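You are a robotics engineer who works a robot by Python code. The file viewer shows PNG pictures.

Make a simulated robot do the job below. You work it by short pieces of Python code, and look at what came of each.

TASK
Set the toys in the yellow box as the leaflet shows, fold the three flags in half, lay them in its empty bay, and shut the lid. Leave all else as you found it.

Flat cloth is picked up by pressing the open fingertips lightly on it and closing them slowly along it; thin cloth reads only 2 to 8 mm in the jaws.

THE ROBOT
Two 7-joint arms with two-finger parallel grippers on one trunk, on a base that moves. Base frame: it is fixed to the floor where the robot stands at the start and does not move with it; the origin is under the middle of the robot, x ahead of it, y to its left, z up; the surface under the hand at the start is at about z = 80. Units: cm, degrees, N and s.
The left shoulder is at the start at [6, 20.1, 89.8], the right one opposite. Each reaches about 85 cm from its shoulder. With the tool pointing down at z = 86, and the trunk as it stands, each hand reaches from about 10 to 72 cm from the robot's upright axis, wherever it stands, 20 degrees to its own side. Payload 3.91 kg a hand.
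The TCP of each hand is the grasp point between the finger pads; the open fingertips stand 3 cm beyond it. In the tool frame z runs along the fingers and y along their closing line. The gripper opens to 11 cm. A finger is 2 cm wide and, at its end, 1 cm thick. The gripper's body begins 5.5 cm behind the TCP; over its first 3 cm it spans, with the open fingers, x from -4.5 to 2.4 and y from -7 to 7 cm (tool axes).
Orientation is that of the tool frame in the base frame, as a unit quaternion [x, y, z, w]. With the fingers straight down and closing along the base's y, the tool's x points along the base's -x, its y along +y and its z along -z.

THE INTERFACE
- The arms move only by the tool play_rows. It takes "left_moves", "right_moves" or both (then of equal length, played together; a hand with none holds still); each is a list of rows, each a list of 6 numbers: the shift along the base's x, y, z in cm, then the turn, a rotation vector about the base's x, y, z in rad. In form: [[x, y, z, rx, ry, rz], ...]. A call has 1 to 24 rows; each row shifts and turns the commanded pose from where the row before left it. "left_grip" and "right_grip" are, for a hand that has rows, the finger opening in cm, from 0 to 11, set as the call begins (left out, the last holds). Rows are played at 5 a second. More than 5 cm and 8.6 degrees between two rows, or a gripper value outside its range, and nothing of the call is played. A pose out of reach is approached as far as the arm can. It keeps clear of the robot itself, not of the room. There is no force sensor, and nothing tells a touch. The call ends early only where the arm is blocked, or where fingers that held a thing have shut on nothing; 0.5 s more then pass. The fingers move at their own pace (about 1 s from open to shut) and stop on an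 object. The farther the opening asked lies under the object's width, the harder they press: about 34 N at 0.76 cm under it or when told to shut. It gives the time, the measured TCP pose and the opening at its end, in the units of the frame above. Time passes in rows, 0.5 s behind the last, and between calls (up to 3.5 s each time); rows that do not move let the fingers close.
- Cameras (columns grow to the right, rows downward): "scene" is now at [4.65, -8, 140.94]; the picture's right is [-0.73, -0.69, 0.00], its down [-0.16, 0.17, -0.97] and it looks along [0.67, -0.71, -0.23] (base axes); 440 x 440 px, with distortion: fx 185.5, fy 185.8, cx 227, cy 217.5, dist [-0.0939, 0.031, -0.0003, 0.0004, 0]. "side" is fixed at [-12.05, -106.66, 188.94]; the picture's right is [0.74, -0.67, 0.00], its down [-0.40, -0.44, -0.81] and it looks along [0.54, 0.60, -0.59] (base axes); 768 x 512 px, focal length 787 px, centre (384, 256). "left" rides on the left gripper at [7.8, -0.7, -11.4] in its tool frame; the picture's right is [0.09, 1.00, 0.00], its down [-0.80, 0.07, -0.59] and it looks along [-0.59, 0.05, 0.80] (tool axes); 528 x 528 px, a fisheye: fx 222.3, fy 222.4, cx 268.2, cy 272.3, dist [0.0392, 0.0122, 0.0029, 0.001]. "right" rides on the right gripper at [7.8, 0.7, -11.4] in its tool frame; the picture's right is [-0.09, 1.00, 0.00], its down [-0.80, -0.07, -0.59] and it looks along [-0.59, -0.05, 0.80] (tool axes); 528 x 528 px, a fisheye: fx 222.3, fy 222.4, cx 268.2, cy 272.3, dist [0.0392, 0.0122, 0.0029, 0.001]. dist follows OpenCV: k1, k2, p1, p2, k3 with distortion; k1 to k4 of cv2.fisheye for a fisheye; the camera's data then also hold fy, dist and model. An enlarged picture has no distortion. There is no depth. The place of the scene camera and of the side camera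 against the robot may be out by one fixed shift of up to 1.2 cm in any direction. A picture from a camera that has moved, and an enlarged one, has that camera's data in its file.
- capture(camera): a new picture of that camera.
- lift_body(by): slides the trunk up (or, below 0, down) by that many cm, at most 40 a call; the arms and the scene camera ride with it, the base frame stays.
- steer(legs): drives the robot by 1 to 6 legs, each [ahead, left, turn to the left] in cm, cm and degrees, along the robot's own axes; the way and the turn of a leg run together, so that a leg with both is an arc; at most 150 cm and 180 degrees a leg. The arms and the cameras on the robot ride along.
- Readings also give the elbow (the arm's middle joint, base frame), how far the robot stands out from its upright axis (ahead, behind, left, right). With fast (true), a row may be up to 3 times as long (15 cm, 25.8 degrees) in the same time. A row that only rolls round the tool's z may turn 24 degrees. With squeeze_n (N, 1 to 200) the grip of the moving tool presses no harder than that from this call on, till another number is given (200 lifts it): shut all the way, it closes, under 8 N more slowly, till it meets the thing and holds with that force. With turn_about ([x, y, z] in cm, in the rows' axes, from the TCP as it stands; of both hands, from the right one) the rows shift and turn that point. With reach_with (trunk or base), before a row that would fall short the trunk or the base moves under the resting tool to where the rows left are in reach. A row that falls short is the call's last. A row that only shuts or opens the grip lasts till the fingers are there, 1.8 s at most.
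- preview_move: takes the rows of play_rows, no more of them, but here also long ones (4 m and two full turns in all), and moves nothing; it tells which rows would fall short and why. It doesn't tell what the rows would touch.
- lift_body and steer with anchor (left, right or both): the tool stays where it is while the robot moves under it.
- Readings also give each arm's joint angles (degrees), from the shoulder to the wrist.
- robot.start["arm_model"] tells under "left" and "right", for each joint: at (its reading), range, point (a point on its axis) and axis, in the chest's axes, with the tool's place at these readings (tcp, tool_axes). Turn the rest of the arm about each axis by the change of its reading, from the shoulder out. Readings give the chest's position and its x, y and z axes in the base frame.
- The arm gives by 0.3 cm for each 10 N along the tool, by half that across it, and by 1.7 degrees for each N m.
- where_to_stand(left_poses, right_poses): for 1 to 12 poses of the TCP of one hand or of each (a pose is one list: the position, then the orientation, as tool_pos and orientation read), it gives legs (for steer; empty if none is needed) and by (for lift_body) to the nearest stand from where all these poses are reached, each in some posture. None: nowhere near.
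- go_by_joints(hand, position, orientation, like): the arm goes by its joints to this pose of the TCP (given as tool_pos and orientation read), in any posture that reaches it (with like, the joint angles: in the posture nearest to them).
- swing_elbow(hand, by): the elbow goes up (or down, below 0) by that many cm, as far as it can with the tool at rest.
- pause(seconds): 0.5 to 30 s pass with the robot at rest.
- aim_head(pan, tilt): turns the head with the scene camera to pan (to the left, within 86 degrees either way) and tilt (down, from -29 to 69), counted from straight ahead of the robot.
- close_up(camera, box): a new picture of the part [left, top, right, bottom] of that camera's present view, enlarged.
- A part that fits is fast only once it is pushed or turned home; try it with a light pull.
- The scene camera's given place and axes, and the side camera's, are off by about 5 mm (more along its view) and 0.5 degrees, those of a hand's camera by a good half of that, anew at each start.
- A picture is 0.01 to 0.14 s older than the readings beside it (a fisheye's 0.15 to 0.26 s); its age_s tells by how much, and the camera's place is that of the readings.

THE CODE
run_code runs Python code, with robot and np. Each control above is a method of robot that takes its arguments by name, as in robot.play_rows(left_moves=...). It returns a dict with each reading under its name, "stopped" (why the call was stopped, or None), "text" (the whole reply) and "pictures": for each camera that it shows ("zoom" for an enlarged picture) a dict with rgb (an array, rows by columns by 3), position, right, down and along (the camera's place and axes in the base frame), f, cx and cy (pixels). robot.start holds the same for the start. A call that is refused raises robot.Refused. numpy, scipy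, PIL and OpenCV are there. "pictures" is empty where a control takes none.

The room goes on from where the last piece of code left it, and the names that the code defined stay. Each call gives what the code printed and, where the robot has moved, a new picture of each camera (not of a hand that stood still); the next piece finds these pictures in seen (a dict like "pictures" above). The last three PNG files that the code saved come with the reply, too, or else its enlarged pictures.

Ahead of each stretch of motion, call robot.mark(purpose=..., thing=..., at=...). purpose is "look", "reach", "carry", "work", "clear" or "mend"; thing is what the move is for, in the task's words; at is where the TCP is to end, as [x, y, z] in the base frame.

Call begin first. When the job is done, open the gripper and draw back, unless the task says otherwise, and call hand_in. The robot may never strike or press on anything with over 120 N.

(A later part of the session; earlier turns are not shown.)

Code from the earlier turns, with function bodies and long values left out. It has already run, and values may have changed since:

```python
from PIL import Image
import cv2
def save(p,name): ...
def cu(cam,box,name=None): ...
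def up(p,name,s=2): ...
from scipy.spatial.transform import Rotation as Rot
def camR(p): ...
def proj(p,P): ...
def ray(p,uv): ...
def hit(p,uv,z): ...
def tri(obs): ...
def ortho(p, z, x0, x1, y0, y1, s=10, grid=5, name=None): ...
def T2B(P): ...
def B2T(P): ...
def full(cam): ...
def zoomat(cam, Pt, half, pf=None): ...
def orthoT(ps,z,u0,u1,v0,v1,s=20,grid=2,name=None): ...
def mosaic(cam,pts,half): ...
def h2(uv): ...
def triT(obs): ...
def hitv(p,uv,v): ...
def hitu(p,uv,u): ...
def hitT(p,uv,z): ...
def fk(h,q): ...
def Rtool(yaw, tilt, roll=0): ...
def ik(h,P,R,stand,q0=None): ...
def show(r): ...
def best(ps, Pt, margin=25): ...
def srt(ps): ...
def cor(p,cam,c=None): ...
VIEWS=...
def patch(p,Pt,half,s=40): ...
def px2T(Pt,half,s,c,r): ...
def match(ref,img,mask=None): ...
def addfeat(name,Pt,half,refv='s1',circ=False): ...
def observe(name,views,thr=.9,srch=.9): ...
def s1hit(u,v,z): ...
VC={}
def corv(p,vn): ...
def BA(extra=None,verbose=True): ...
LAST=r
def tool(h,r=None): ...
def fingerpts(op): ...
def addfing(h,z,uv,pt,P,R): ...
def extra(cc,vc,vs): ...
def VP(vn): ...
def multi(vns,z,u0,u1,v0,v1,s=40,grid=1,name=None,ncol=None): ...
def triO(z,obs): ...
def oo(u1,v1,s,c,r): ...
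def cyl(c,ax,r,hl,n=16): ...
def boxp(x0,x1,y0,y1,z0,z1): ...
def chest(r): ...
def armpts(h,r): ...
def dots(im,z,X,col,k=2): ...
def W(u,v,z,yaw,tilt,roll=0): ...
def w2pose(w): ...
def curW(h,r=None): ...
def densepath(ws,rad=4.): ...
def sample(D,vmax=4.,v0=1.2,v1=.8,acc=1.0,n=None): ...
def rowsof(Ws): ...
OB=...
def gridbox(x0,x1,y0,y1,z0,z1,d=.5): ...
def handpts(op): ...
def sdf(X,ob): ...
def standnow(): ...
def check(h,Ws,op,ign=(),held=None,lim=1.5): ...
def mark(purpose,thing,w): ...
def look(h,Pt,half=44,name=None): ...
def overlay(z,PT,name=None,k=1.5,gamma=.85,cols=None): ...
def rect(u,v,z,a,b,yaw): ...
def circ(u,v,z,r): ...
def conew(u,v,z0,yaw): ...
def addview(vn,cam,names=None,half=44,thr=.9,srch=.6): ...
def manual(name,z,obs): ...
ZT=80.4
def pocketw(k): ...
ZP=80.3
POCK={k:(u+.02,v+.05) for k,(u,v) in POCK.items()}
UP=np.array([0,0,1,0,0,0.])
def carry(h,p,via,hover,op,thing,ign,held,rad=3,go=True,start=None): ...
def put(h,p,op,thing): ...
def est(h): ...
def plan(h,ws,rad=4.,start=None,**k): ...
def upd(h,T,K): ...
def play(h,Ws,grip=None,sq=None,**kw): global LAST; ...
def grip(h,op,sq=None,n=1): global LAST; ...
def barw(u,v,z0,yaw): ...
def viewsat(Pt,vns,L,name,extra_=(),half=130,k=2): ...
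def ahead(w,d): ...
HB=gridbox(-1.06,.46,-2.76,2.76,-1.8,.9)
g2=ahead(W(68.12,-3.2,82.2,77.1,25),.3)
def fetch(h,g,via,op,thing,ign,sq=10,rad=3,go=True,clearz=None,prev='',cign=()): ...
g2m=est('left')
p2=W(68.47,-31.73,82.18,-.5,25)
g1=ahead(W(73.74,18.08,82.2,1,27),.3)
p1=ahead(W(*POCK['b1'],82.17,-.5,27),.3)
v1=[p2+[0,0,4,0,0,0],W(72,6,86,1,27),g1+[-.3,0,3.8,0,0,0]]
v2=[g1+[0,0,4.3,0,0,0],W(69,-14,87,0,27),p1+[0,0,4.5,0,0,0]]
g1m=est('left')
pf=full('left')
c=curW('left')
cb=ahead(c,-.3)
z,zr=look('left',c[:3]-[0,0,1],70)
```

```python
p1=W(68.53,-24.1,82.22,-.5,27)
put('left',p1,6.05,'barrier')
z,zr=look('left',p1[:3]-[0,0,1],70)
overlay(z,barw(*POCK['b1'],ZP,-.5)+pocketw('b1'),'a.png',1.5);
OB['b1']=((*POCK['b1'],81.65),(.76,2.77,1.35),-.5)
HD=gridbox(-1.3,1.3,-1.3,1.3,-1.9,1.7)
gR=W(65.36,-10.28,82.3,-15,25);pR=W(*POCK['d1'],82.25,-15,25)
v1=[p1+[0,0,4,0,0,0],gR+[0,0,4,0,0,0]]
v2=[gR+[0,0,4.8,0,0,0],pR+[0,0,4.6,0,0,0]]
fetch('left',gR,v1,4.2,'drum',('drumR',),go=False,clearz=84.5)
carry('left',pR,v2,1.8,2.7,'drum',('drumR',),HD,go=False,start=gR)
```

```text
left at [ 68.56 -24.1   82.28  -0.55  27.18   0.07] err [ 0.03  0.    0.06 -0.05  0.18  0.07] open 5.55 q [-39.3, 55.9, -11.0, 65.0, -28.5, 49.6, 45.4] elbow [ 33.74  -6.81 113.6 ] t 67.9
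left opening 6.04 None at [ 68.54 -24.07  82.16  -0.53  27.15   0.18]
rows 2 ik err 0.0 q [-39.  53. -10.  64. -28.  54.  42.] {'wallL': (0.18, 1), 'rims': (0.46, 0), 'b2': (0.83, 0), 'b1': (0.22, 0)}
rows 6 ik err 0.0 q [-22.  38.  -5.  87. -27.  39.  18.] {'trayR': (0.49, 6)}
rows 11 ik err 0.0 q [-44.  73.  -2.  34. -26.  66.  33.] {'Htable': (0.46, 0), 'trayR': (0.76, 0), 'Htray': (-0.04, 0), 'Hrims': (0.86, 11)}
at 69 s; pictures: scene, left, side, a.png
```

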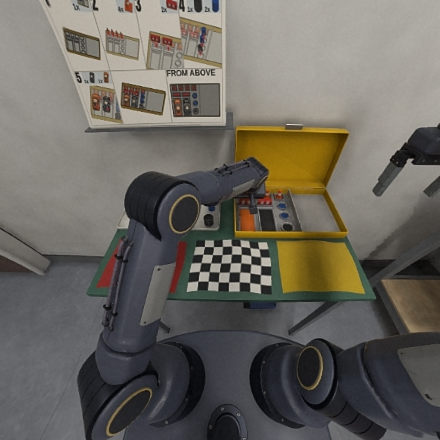

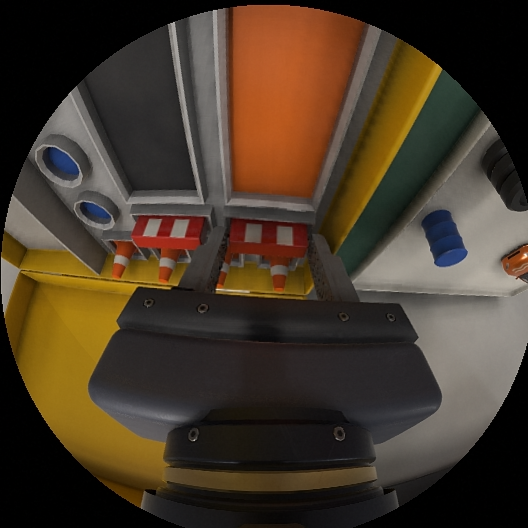

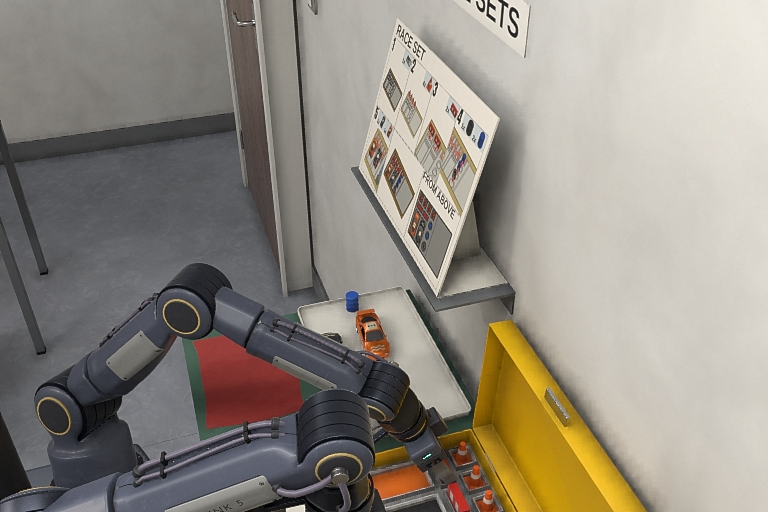

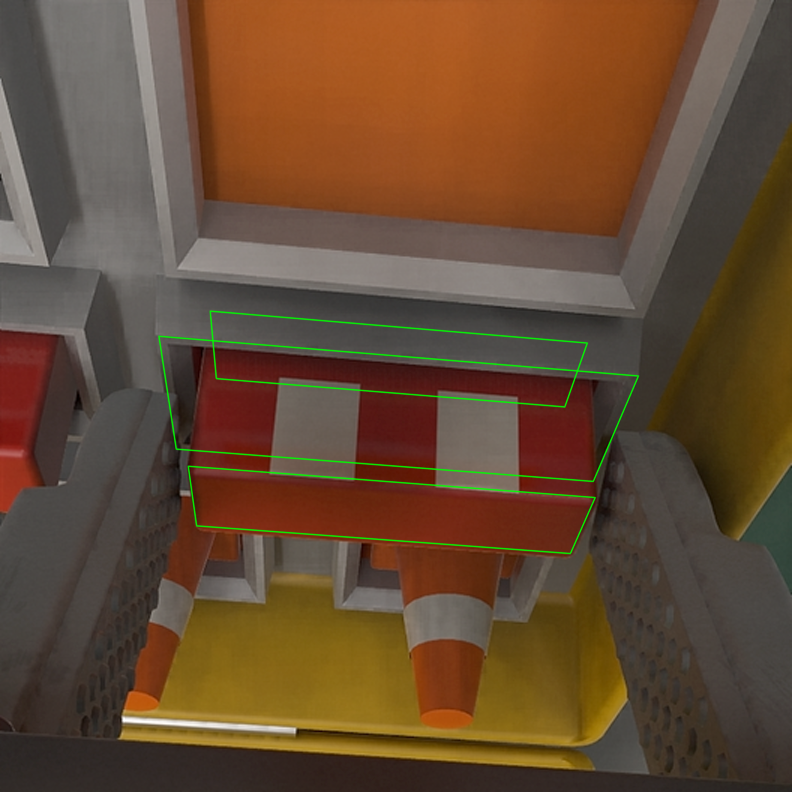

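```python
_check=check
def check(h,Ws,*a,**k):
    t=np.linspace(0,len(Ws)-1,(len(Ws)-1)*3+1)
    _check(h,np.stack([np.interp(t,np.arange(len(Ws)),Ws[:,j]) for j in range(6)],1),*a,**k)
v1=[p1+[0,0,4.6,0,0,0],gR+[0,0,4.4,0,0,0]]
fetch('left',gR,v1,4.2,'drum',('drumR',),go=False,clearz=84.5,rad=2)
carry('left',pR,v2,1.8,2.7,'drum',('drumR',),HD,go=False,start=gR)
```

```text
rows 6 ik err 0.0 q [-39.  53. -10.  62. -27.  55.  42.] {'wallL': (0.18, 0), 'rims': (0.46, 0), 'b2': (0.83, 0), 'b1': (0.22, 0)}
rows 18 ik err 0.0 q [-22.  38.  -5.  87. -27.  39.  18.] {'trayR': (0.49, 18)}
rows 33 ik err 0.0 q [-44.  73.  -2.  34. -26.  66.  33.] {'Htable': (0.46, 0), 'trayR': (0.76, 0), 'Htray': (-0.04, 0), 'Hrims': (0.86, 33)}
at 69 s; pictures: none, as the robot has not moved
```

```python
def drumw(u,v,z0,r=1.35,h=3.7): return [circ(u,v,z0+h,r),circ(u,v,z0+.05,r)]
fetch('left',gR,v1,4.2,'drum',('drumR',),clearz=84.5,rad=2,prev='barrier')
gm=est('left')
if 2.3<LAST['left_opening']<3:
    carry('left',pR,v2,1.8,2.7,'drum',('drumR',),HD)
    del OB['drumR']
c=curW('left')
z,zr=look('left',c[:3]-[0,0,1],60)
overlay(z,drumw(c[0],c[1],c[2]-1.9)+pocketw('d1'),'a.png',2);print(gm,est('left'))
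```

```text
rows 6 ik err 0.0 q [-39.  53. -10.  62. -27.  55.  42.] {'wallL': (0.18, 0), 'rims': (0.46, 0), 'b2': (0.83, 0), 'b1': (0.22, 0)}
rows 18 ik err 0.0 q [-22.  38.  -5.  87. -27.  39.  18.] {'trayR': (0.49, 18)}
left at [ 68.36 -23.54  86.37  -1.13  27.07   0.18] err [-0.04  0.01 -0.01 -0.04  0.14  0.17] open 6.04 q [-39.5, 52.8, -10.0, 62.6, -27.6, 54.8, 42.3] elbow [ 32.82  -5.68 114.8 ] t 69.6
left at [ 65.33 -10.25  82.32 -14.95  24.94  -0.03] err [-0.03  0.03  0.02  0.05 -0.06 -0.03] open 4.25 q [-22.7, 37.2, -5.1, 87.4, -26.3, 39.0, 18.0] elbow [ 30.85   5.23 117.8 ] t 71.1
left opening 2.7 None at [ 65.37 -10.29  82.36 -14.91  24.81  -0.34]
rows 33 ik err 0.0 q [-44.  73.  -3.  34. -25.  66.  33.] {'Htable': (0.49, 0), 'trayR': (0.78, 0), 'Htray': (-0.01, 0), 'Hrims': (0.86, 33)}
left at [ 67.   -38.84  83.98 -14.87  25.07  -0.01] err [-0.01 -0.02 -0.07  0.13  0.07 -0.01] open 2.7 q [-44.5, 72.2, -3.8, 35.1, -24.4, 65.1, 33.2] elbow [ 34.98 -14.22 107.2 ] t 75.3
[ 65.36 -10.28  82.33 -14.95  24.92  -0.13] [ 67.   -38.83  84.02 -14.95  25.03  -0.  ]
at 75 s; pictures: scene, left, side, a.png
```

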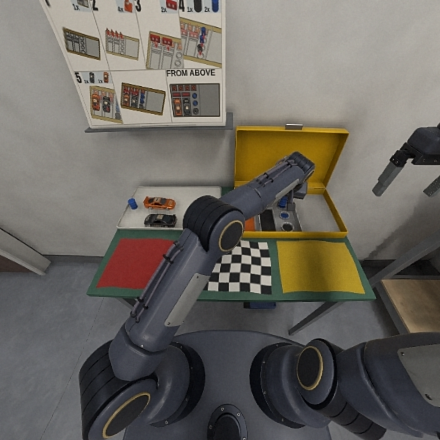

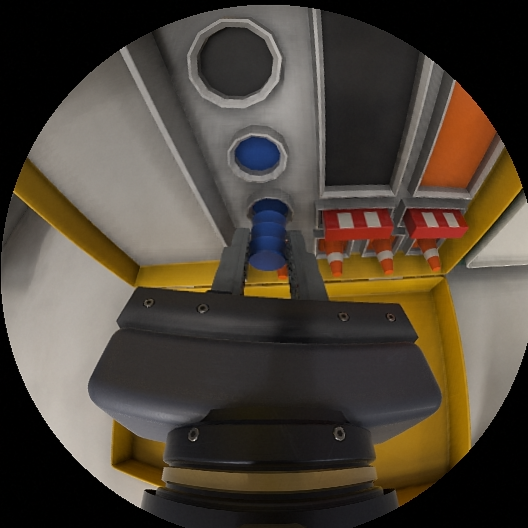

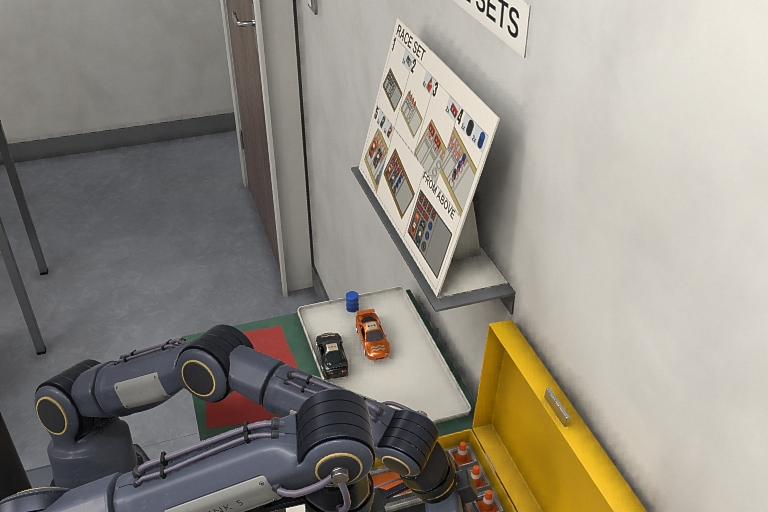

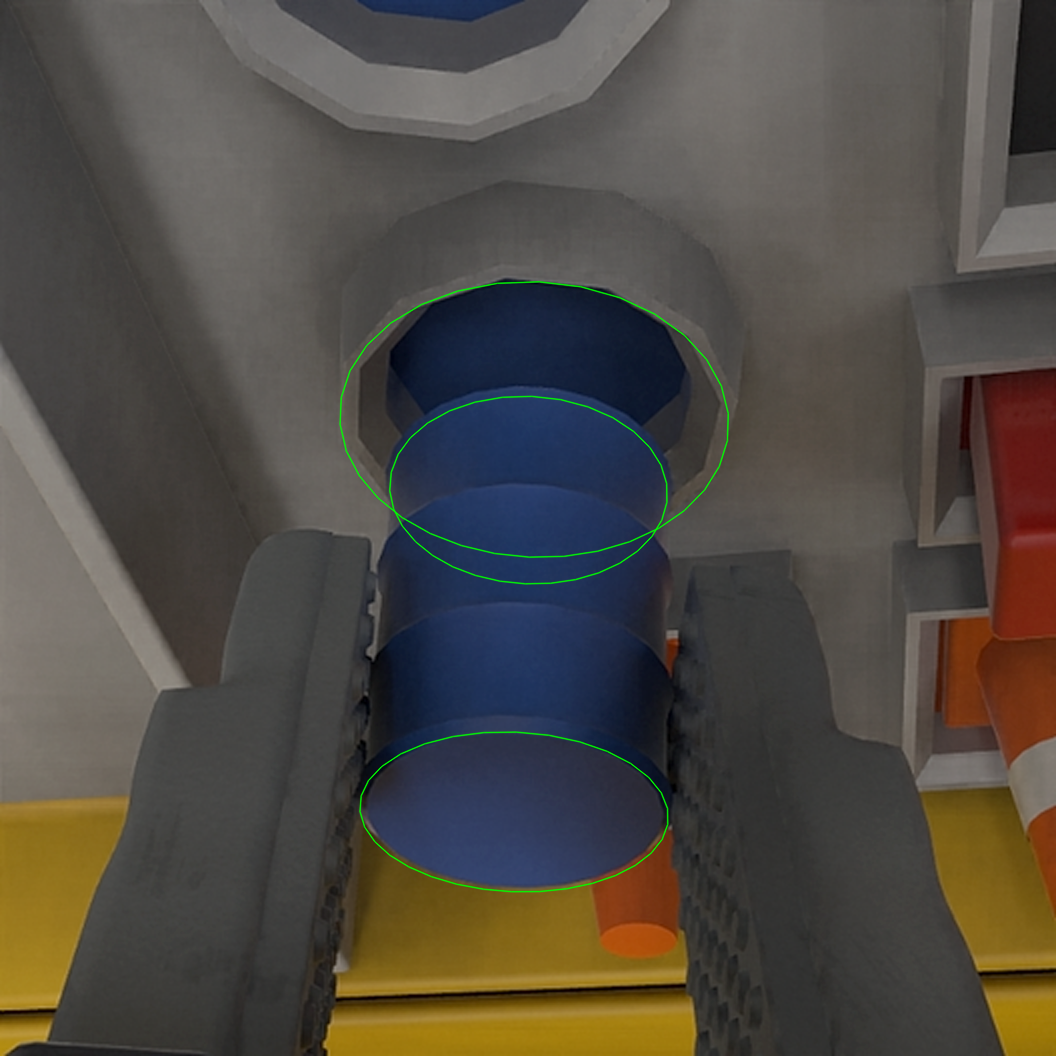

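```python
pR=W(66.95,-38.74,82.3,-15,25)
put('left',pR,3.9,'drum')
z,zr=look('left',pR[:3]-[0,0,1],60)
overlay(z,drumw(*POCK['d1'],ZP)+pocketw('d1'),'b.png',1.5);
OB['d1']=((*POCK['d1'],82.15),(1.3,1.3,1.85),-15)
gL=W(66.37,22.08,82.3,5,25);pL=W(POCK['d2'][0]-.05,POCK['d2'][1]+.06,82.3,-15,25)
v1=[pR+[-.3,0,4.4,0,0,0],gL+[0,0,4.4,0,0,0]]
v2=[gL+[0,0,5,0,0,0],pL+[0,0,4.6,0,0,0]]
fetch('left',gL,v1,3.9,'drum',('drumL',),go=False)
carry('left',pL,v2,1.8,2.7,'drum',('drumL',),HD,go=False,start=gL)
```

```text
left at [ 66.99 -38.74  82.33 -14.95  25.13   0.16] err [ 0.04 -0.    0.03  0.05  0.13  0.16] open 2.7 q [-44.2, 72.4, -4.1, 37.6, -24.7, 62.4, 34.0] elbow [ 35.16 -14.15 107.1 ] t 76.1
left opening 3.91 None at [ 66.98 -38.73  82.33 -14.95  25.03   0.12]
rows 60 ik err 0.0 q [  9.  30.  -9.  80. -13.  41.  -8.] {'div': (0.81, 0), 'rims': (0.6, 0), 'd1': (0.39, 4), 'trayL': (0.49, 60)}
rows 57 ik err 0.0 q [-48.  64.  -3.  52. -27.  59.  41.] {'Htable': (0.46, 0), 'trayL': (0.81, 0), 'Htray': (-0.04, 0), 'Hrims': (0.91, 57)}
at 77 s; pictures: scene, left, side, b.png
```

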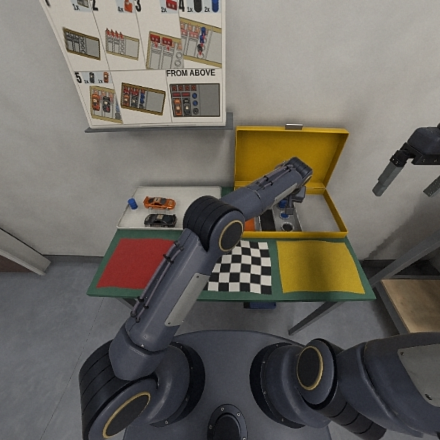

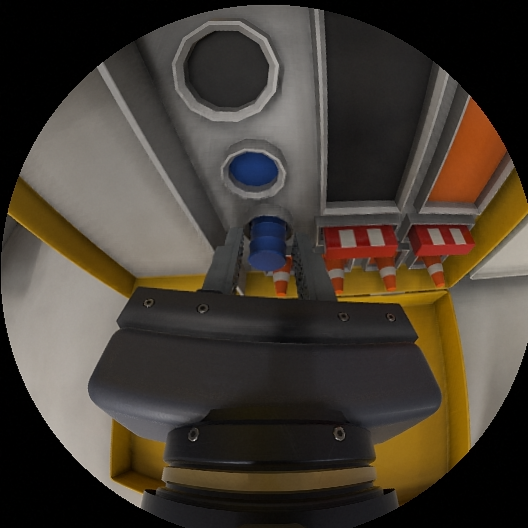

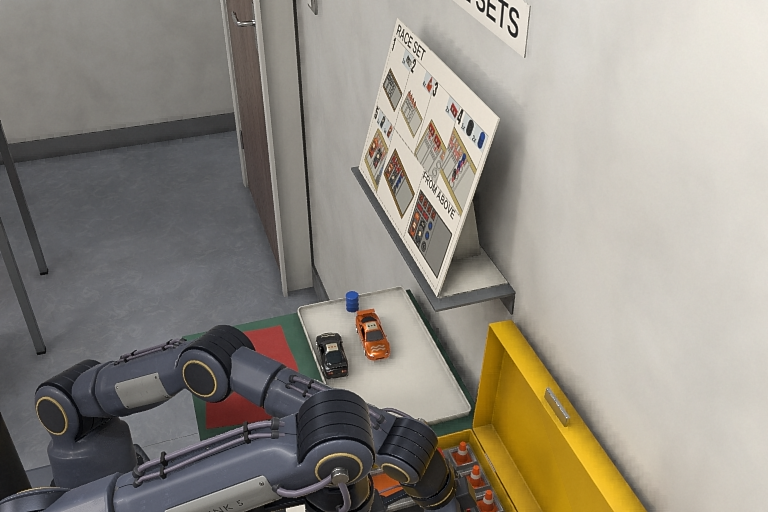

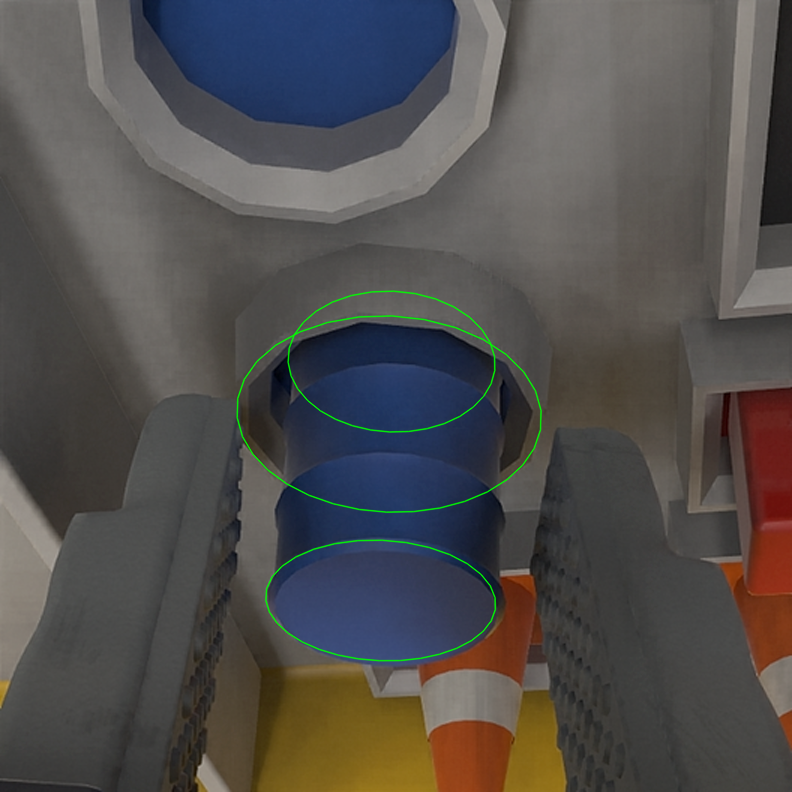

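```python
fetch('left',gL,v1,3.9,'drum',('drumL',),rad=[2.2,3])
gm=est('left')
pf=full('left');Zcar3=[pf]+[zoomat('left',P_,70,pf) for P_ in([67,13,82],[58.3,10,82])]
if 2.3<LAST['left_opening']<3:
    carry('left',pL,v2,1.8,2.7,'drum',('drumL',),HD)
    del OB['drumL']
c=curW('left')
z,zr=look('left',c[:3]-[0,0,1],60)
overlay(z,drumw(c[0],c[1],c[2]-1.9)+pocketw('d2'),'a.png',2);print(gm,est('left'))
```

```text
rows 60 ik err 0.0 q [  9.  30.  -9.  80. -13.  41.  -8.] {'div': (0.81, 0), 'rims': (0.6, 0), 'd1': (0.5, 4), 'trayL': (0.49, 60)}
left at [66.28 22.07 82.31  5.24 24.69 -0.17] err [-0.09 -0.01  0.01  0.24 -0.31 -0.17] open 3.91 q [9.8, 29.4, -7.8, 80.2, -13.3, 41.1, -7.3] elbow [ 28.33  16.12 116.6 ] t 81.7
left opening 2.7 None at [66.34 22.02 82.35  5.23 24.94 -0.13]
rows 57 ik err 0.0 q [-48.  64.  -3.  52. -28.  59.  41.] {'Htable': (0.48, 0), 'trayL': (0.84, 0), 'Htray': (-0.02, 0), 'Hrims': (0.91, 57)}
left at [ 61.59 -38.69  84.   -15.07  24.91   0.11] err [-0.06  0.02 -0.1  -0.07 -0.09  0.11] open 2.7 q [-48.5, 63.5, -3.7, 53.2, -27.0, 58.4, 40.9] elbow [ 32.15 -12.72 111.8 ] t 88.0
[66.34 22.06 82.32  5.15 24.9  -0.09] [ 61.63 -38.7   84.06 -15.03  24.97   0.04]
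at 88 s; pictures: scene, left, side, a.png
```

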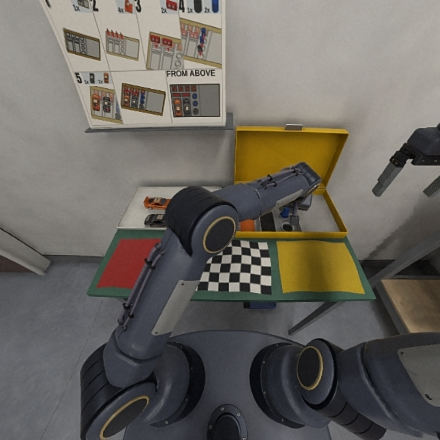

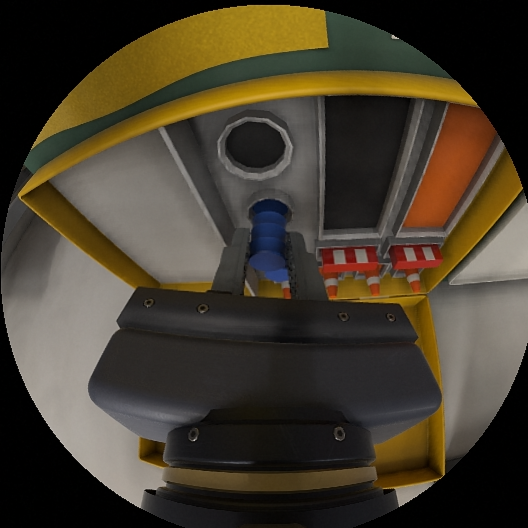

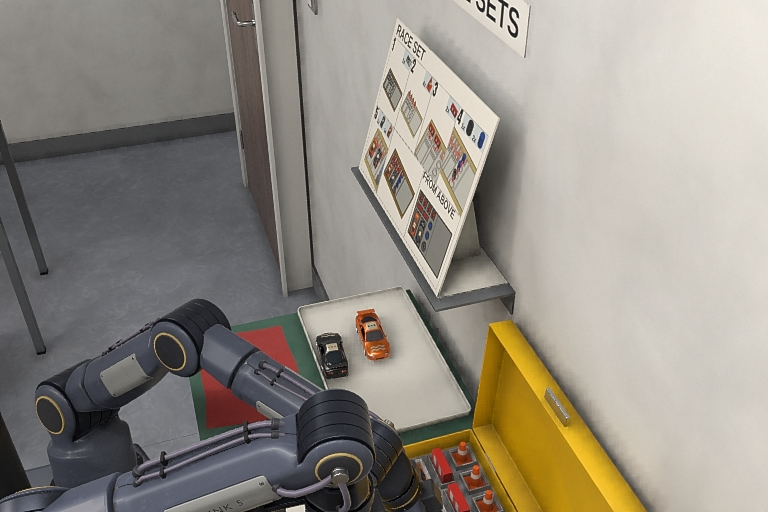

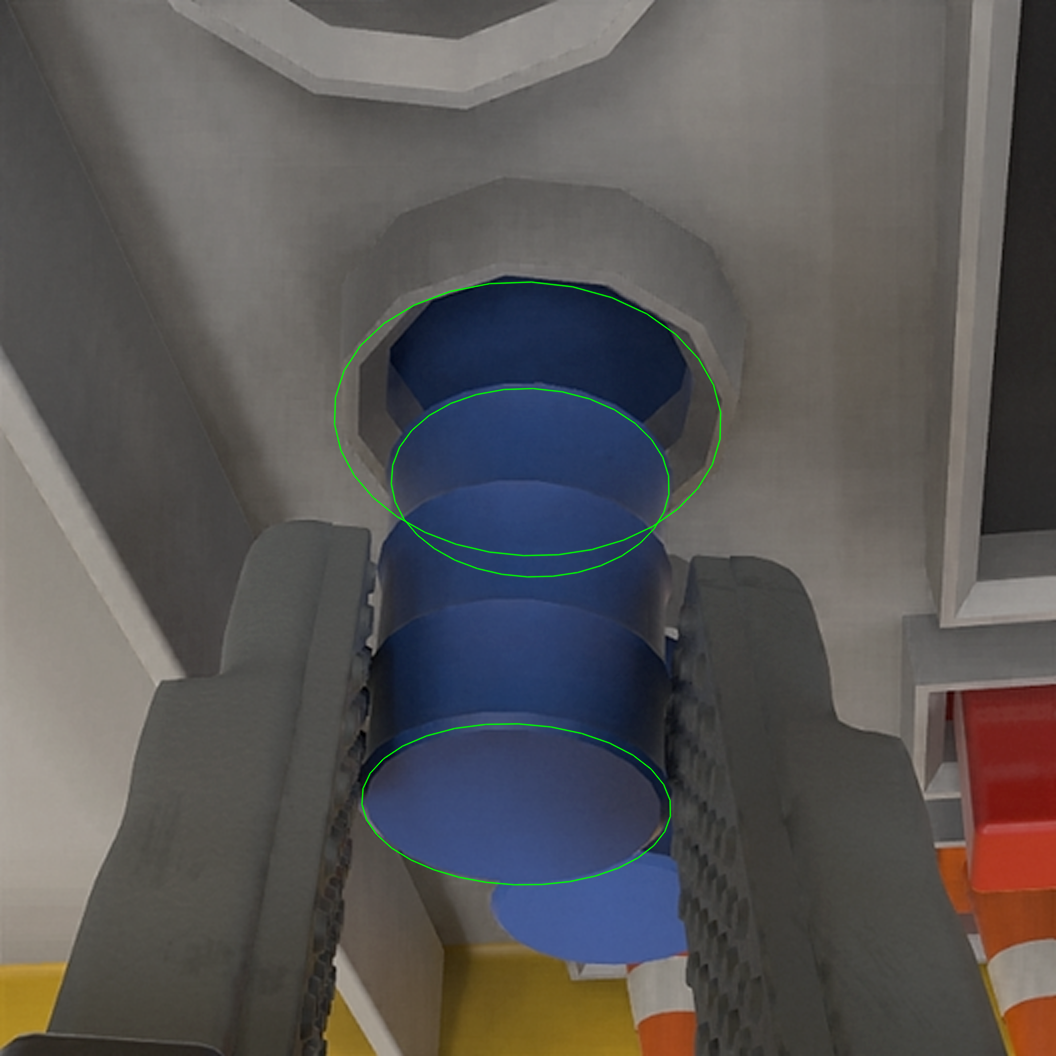

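```python
pL=W(61.6,-38.62,82.32,-15,25)
put('left',pL,4.2,'drum')
z,zr=look('left',pL[:3]-[0,0,1],60)
overlay(z,drumw(*POCK['d2'],ZP)+pocketw('d2'),'b.png',1.5);
OB['d2']=((*POCK['d2'],82.15),(1.3,1.3,1.85),-15)
HT=gridbox(-1.75,1.75,-1.75,1.75,-1.9,1.6)
gT=W(57.95,-9.73,82.3,-8,22);pT=W(POCK['t'][0]-.08,POCK['t'][1]+.13,82.3,-8,22)
v1=[pL+[-.2,0,4.4,0,0,0],gT+[0,0,4.4,0,0,0]]
v2=[gT+[0,0,4.8,0,0,0],pT+[0,0,4.6,0,0,0]]
fetch('left',gT,v1,4.8,'tyres',('tyre',),go=False,rad=[2.2,3])
carry('left',pT,v2,1.8,3.6,'tyres',('tyre',),HT,go=False,start=gT)
```

```text
left at [ 61.62 -38.62  82.35 -14.99  24.96  -0.02] err [ 0.02 -0.    0.03  0.01 -0.04 -0.02] open 2.7 q [-48.3, 64.1, -4.1, 55.1, -27.3, 55.8, 41.8] elbow [ 32.32 -12.86 111.5 ] t 88.8
left opening 4.22 None at [ 61.59 -38.62  82.2  -14.96  24.92   0.08]
rows 36 ik err 0.0 q [-31.  30. -10. 101. -29.  39.  32.] {'div': (0.45, 0), 'rims': (0.57, 0), 'd2': (0.86, 4), 'trayR': (0.54, 36)}
rows 33 ik err 0.0 q [-55.  60.  -6.  61. -25.  60.  52.] {'Htable': (0.46, 0), 'trayR': (0.72, 0), 'Htray': (-0.04, 0), 'Hrims': (0.91, 33)}
at 89 s; pictures: scene, left, side, b.png
```

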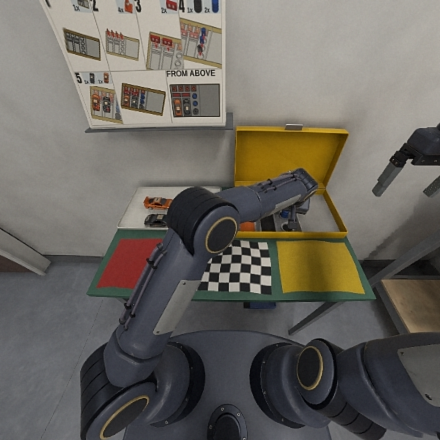

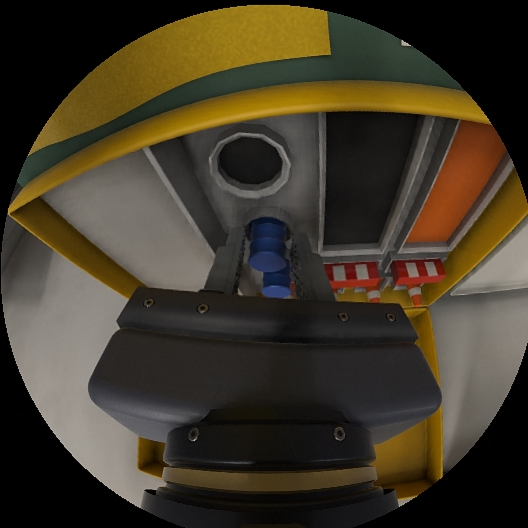

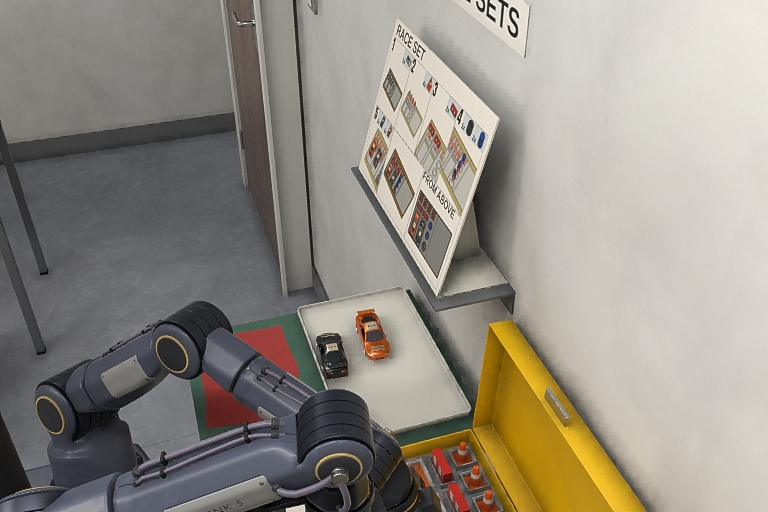

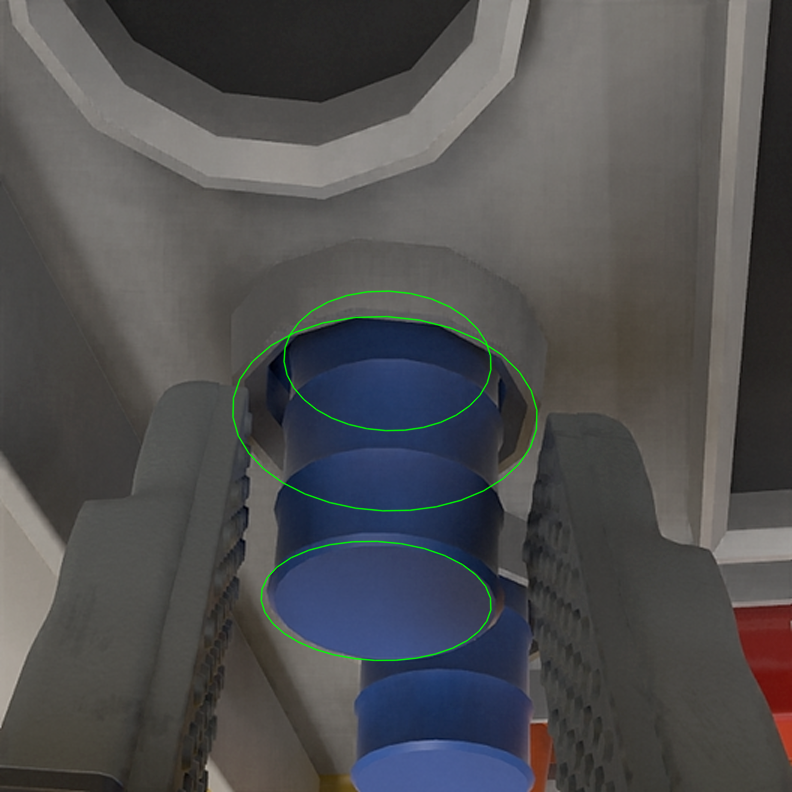

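```python
fetch('left',gT,v1,4.8,'tyres',('tyre',),rad=[2.2,3])
gm=est('left')
pf=full('left');Zcar4=[pf]+[zoomat('left',P_,60,pf) for P_ in([67,9,82],[58.3,6,82])]
if 3.2<LAST['left_opening']<4:
    carry('left',pT,v2,1.8,3.6,'tyres',('tyre',),HT)
    del OB['tyre']
c=curW('left')
z,zr=look('left',c[:3]-[0,0,1],60)
overlay(z,[circ(c[0],c[1],c[2]-1.9+3.55,1.0),circ(c[0],c[1],c[2]-1.9+.3,1.8)]+pocketw('t'),'a.png',2);print(gm,est('left'))
```

```text
rows 36 ik err 0.0 q [-31.  30. -10. 101. -29.  39.  32.] {'div': (0.45, 0), 'rims': (0.57, 0), 'd2': (0.86, 4), 'trayR': (0.54, 36)}
left at [57.95 -9.7  82.37 -8.13 21.9   0.06] err [-0.    0.03  0.07 -0.13 -0.1   0.06] open 4.8 q [-30.0, 29.4, -8.6, 100.8, -30.5, 39.5, 32.9] elbow [ 26.4    5.71 120.3 ] t 92.1
left opening 3.5 None at [57.96 -9.73 82.42 -8.06 22.08 -0.15]
rows 33 ik err 0.0 q [-54.  60.  -4.  61. -27.  61.  53.] {'Htable': (0.52, 0), 'trayR': (0.77, 0), 'Htray': (0.02, 0), 'Hrims': (0.91, 33)}
left at [ 55.65 -38.6   84.09  -8.06  22.08  -0.15] err [ 0.03 -0.01 -0.01 -0.06  0.08 -0.15] open 3.5 q [-53.8, 59.2, -4.4, 62.0, -27.3, 60.3, 53.5] elbow [ 29.2  -12.69 114.1 ] t 97.5
[57.95 -9.72 82.36 -8.05 22.   -0.04] [ 55.63 -38.59  84.1   -8.02  22.03  -0.06]
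at 97 s; pictures: scene, left, side, a.png
```

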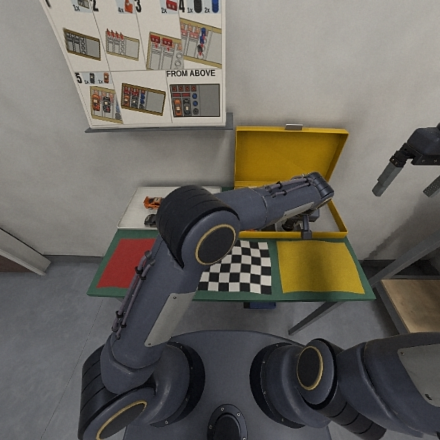

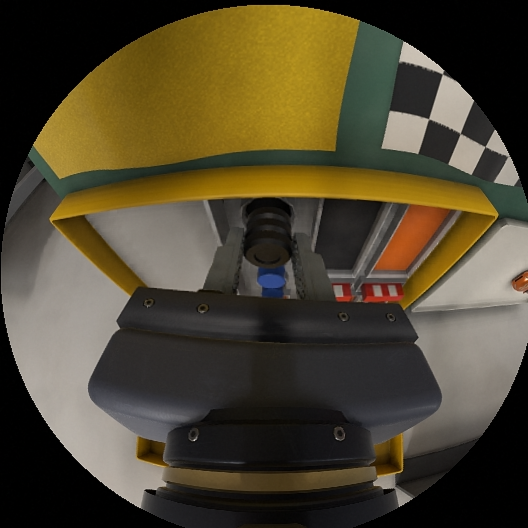

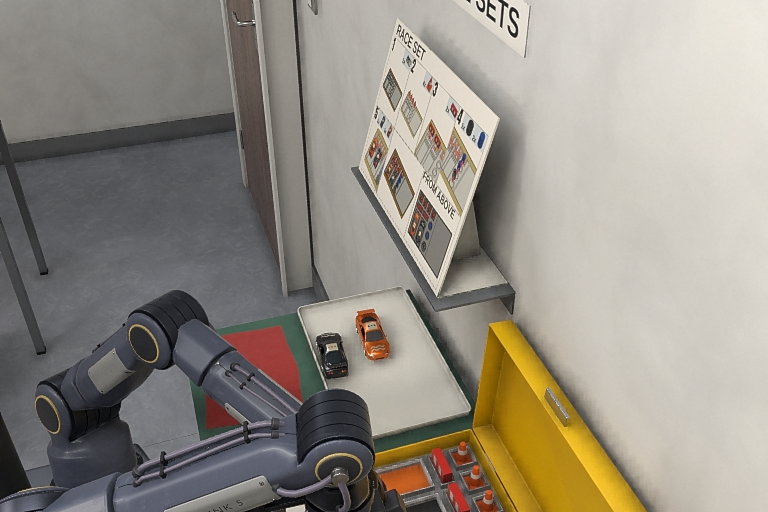

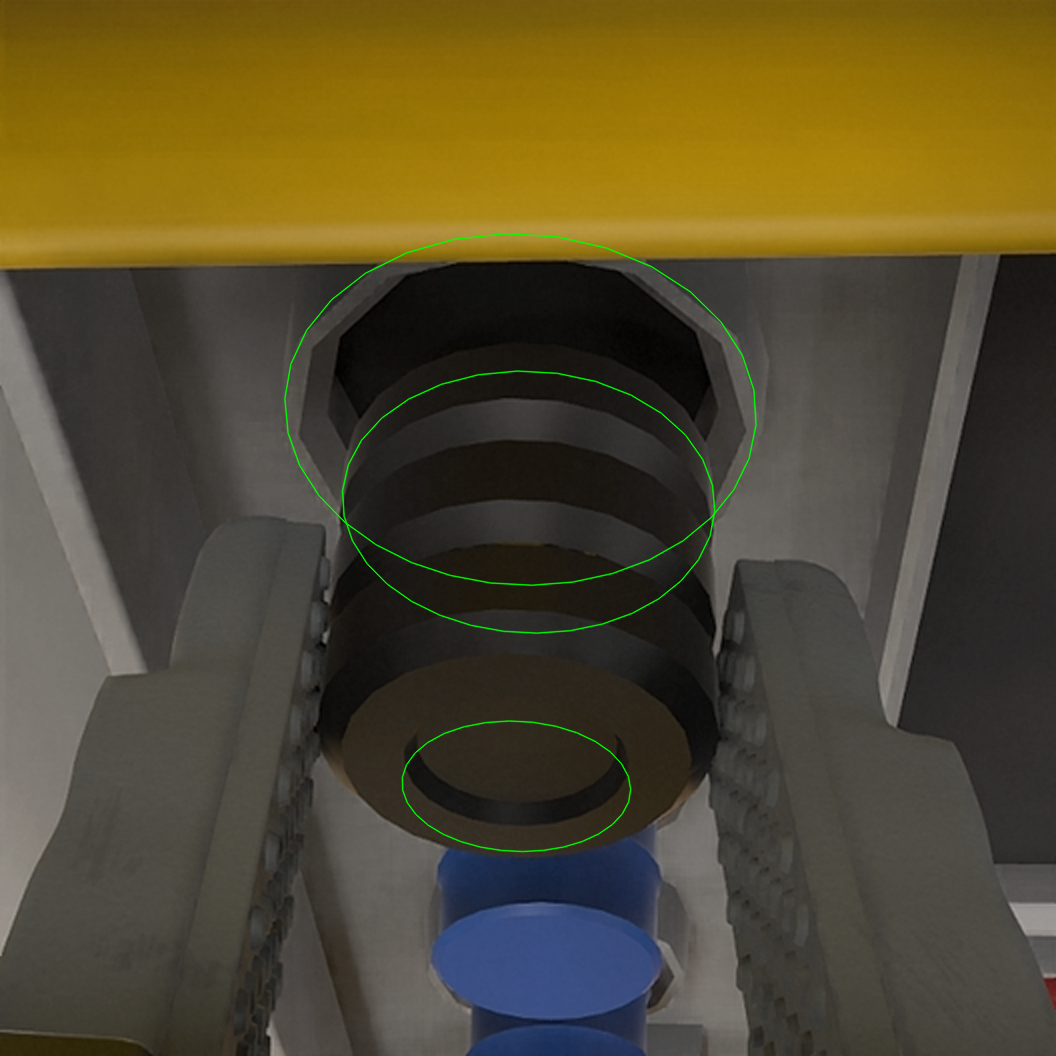

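```python
zl_=z
pf=full('right');zr_=corv(zoomat('right',c[:3],25,pf),'r1')
L=[circ(c[0],c[1],c[2]-1.9+3.55,1.0),circ(c[0],c[1],c[2]-1.9+.3,1.8)]+pocketw('t')
overlay(zr_,L,'a.png',2)
pf=full('scene');zs_=corv(zoomat('scene',c[:3],20,pf),'s1');overlay(zs_,L,'b.png',2)
P,R=tool('left')
for dz in(0,-.1,-.2): print(hitT(zl_,h2((515,759)),c[2]+1.65+dz))
```

```text
[ 55.2  -38.58  85.74]
[ 55.34 -38.59  85.64]
[ 55.48 -38.6   85.54]
at 97 s; pictures: a.png, b.png
```

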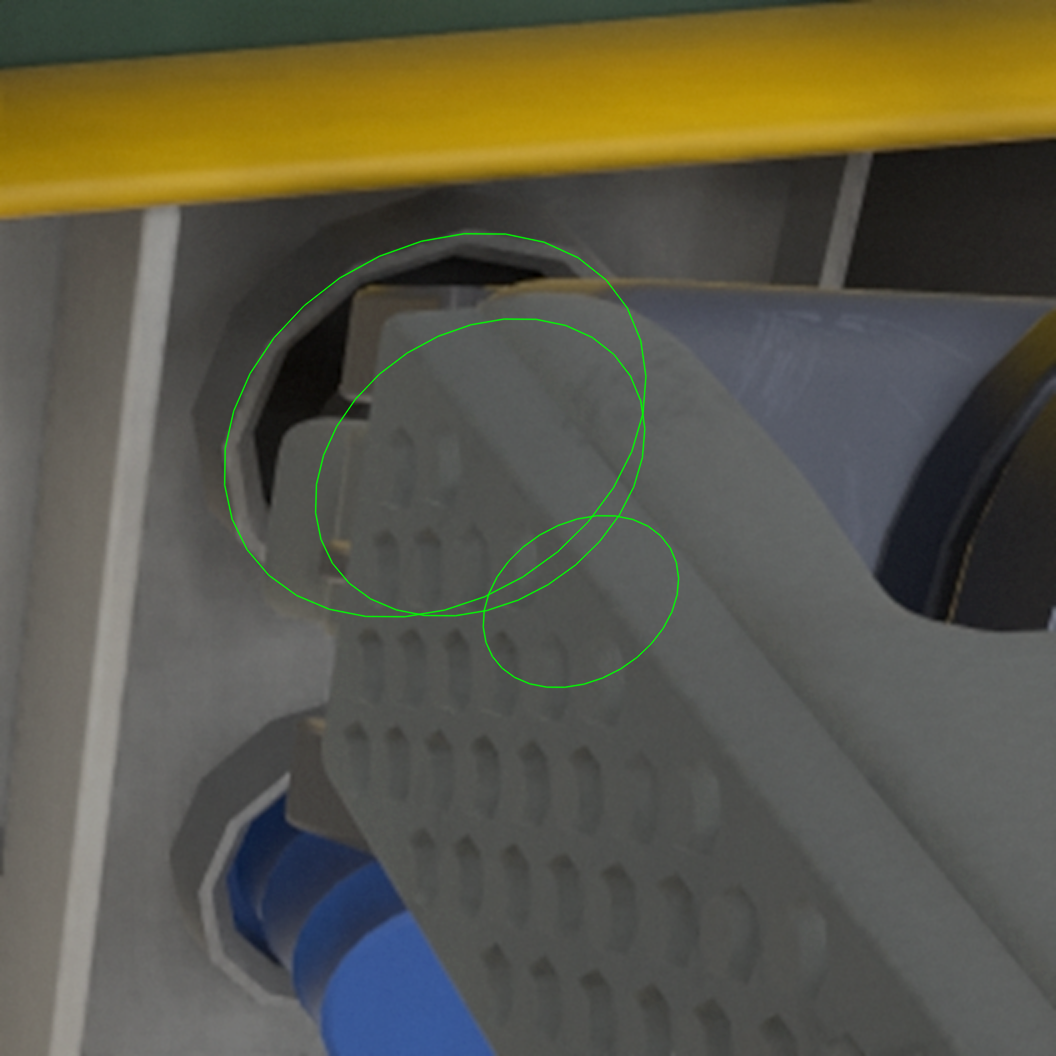

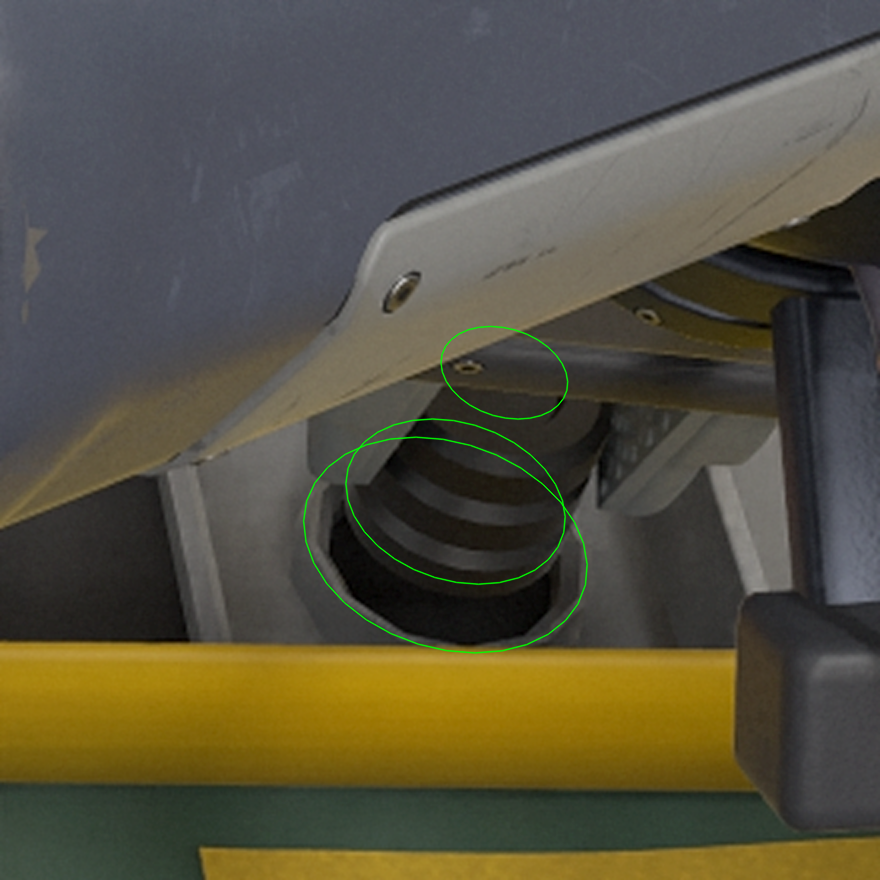

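```python
pT=W(55.92,-38.68,82.38,-8,22)
mark('carry','tyres',pT)
play('left',plan('left',[pT+1.1*UP,pT],rad=.4,vmax=.8,v0=.8,v1=.6))
z,zr=look('left',pT[:3]-[0,0,1],60)
overlay(z,[circ(*POCK['t'],ZP+3.55,1.0)]+pocketw('t'),'a.png',1.5);
```

```text
left at [ 55.87 -38.7   82.53  -8.06  22.08  -0.15] err [-0.05 -0.02  0.15 -0.06  0.08 -0.15] open 3.53 q [-53.5, 60.5, -4.7, 62.6, -27.5, 58.3, 54.0] elbow [ 29.58 -13.07 113.6 ] t 98.4
at 98 s; pictures: scene, left, side, a.png
```

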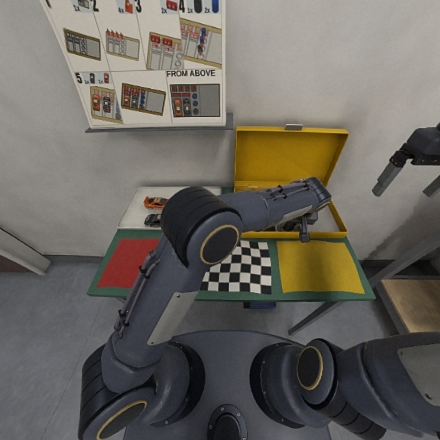

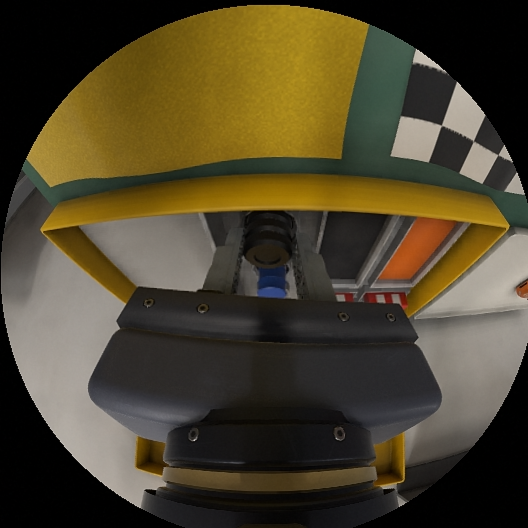

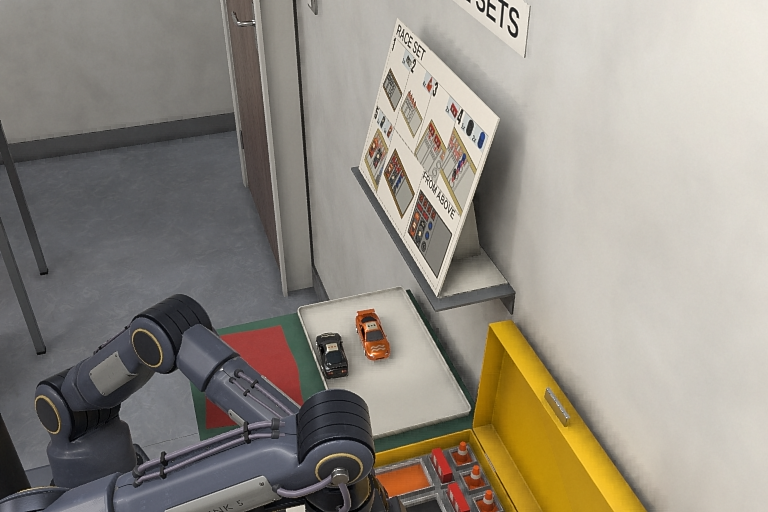

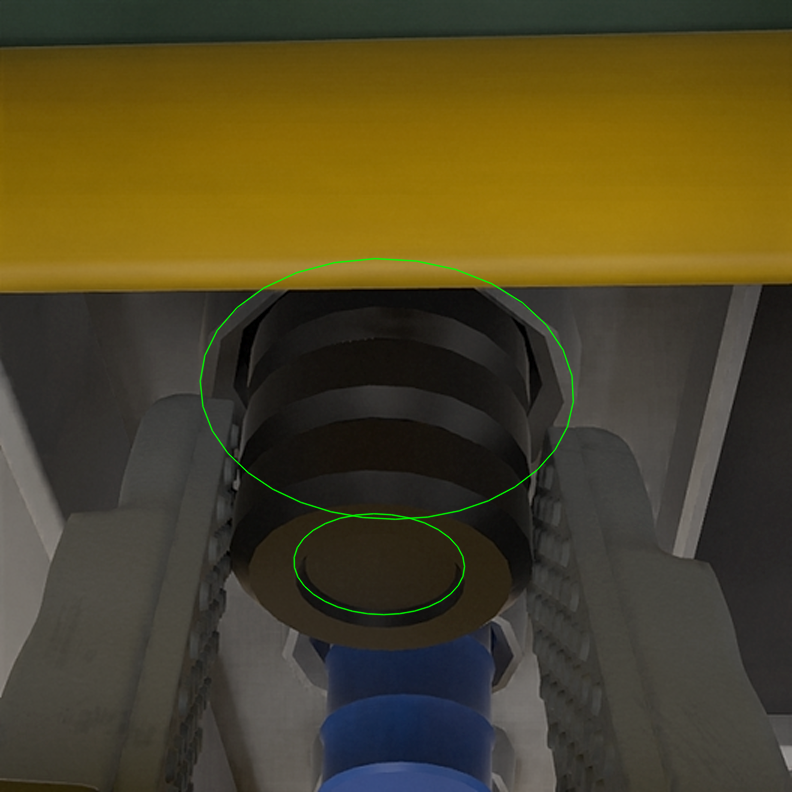

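```python
mark('clear','tyres',pT);grip('left',4.5)
z,zr=look('left',pT[:3]-[0,0,1],60)
overlay(z,[circ(*POCK['t'],ZP+3.55,1.0)]+pocketw('t'),'a.png',1.5);
OB['t']=((*POCK['t'],82.1),(1.75,1.75,1.8),-8)
M_d2=mosaic('side',[[u,v,81] for u in(58,67) for v in(5,13)],43);VIEWS['d2']=('side',M_d2);VC['d2']=VC['d1']
def rot_ortho(ps,c,yaw,z,a,b,s=50,vertical=None):
    # picture in the car's axes: right = along the car, up = its left (or z if vertical gives the side offset)
    H=int(2*b*s);Wd=int(2*a*s);xs=-a+(np.arange(Wd)+.5)/s;ys=b-(np.arange(H)+.5)/s
    X,Y=np.meshgrid(xs,ys);Rz=Rot.from_euler('z',yaw,degrees=True).as_matrix()
    L=np.stack([X,Y,0*X+z],-1) if vertical is None else np.stack([X,0*X+vertical,Y+z],-1)
    P=T2B(L@Rz.T+[c[0],c[1],0]);im=np.zeros((H,Wd,3),np.uint8)
    for p in ps:
        u=proj(p,P).astype(np.float32);h,w=p['rgb'].shape[:2]
        m=(u[...,0]>1)&(u[...,0]<w-2)&(u[...,1]>1)&(u[...,1]<h-2);im[m]=cv2.remap(p['rgb'],u[...,0],u[...,1],cv2.INTER_CUBIC)[m]
    im=np.clip((im/255.)**.7*255,0,255).astype(np.uint8);ov=im.copy()
    for x in range(-int(a),int(a)+1): cv2.line(ov,(int((x+a)*s),0),(int((x+a)*s),H),(0,255,255) if x else(255,0,0),1)
    for y in range(-int(b),int(b)+1): cv2.line(ov,(0,int((b-y)*s)),(Wd,int((b-y)*s)),(0,255,255) if y else(255,0,0),1)
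    return cv2.addWeighted(im,.7,ov,.3,0)
def tile(ims,n,name):
    ims=list(ims)
    while len(ims)%n: ims.append(ims[0]*0)
    Image.fromarray(np.vstack([np.hstack(ims[i:i+n]) for i in range(0,len(ims),n)])).save(name)
tile([rot_ortho(VP(v),(58.3,8.6),84,81.3,8,4.5) for v in('d2','l1','s1','l0')],2,'b.png')
tile([rot_ortho(VP(v),(67.25,11),-94,81.3,8,4.5) for v in('d2','r1','s1','s0')],2,'c.png')
```

```text
left opening 4.5 None at [ 55.98 -38.67  82.32  -8.06  22.08  -0.15]
at 99 s; pictures: scene, left, side, a.png, b.png, c.png
```

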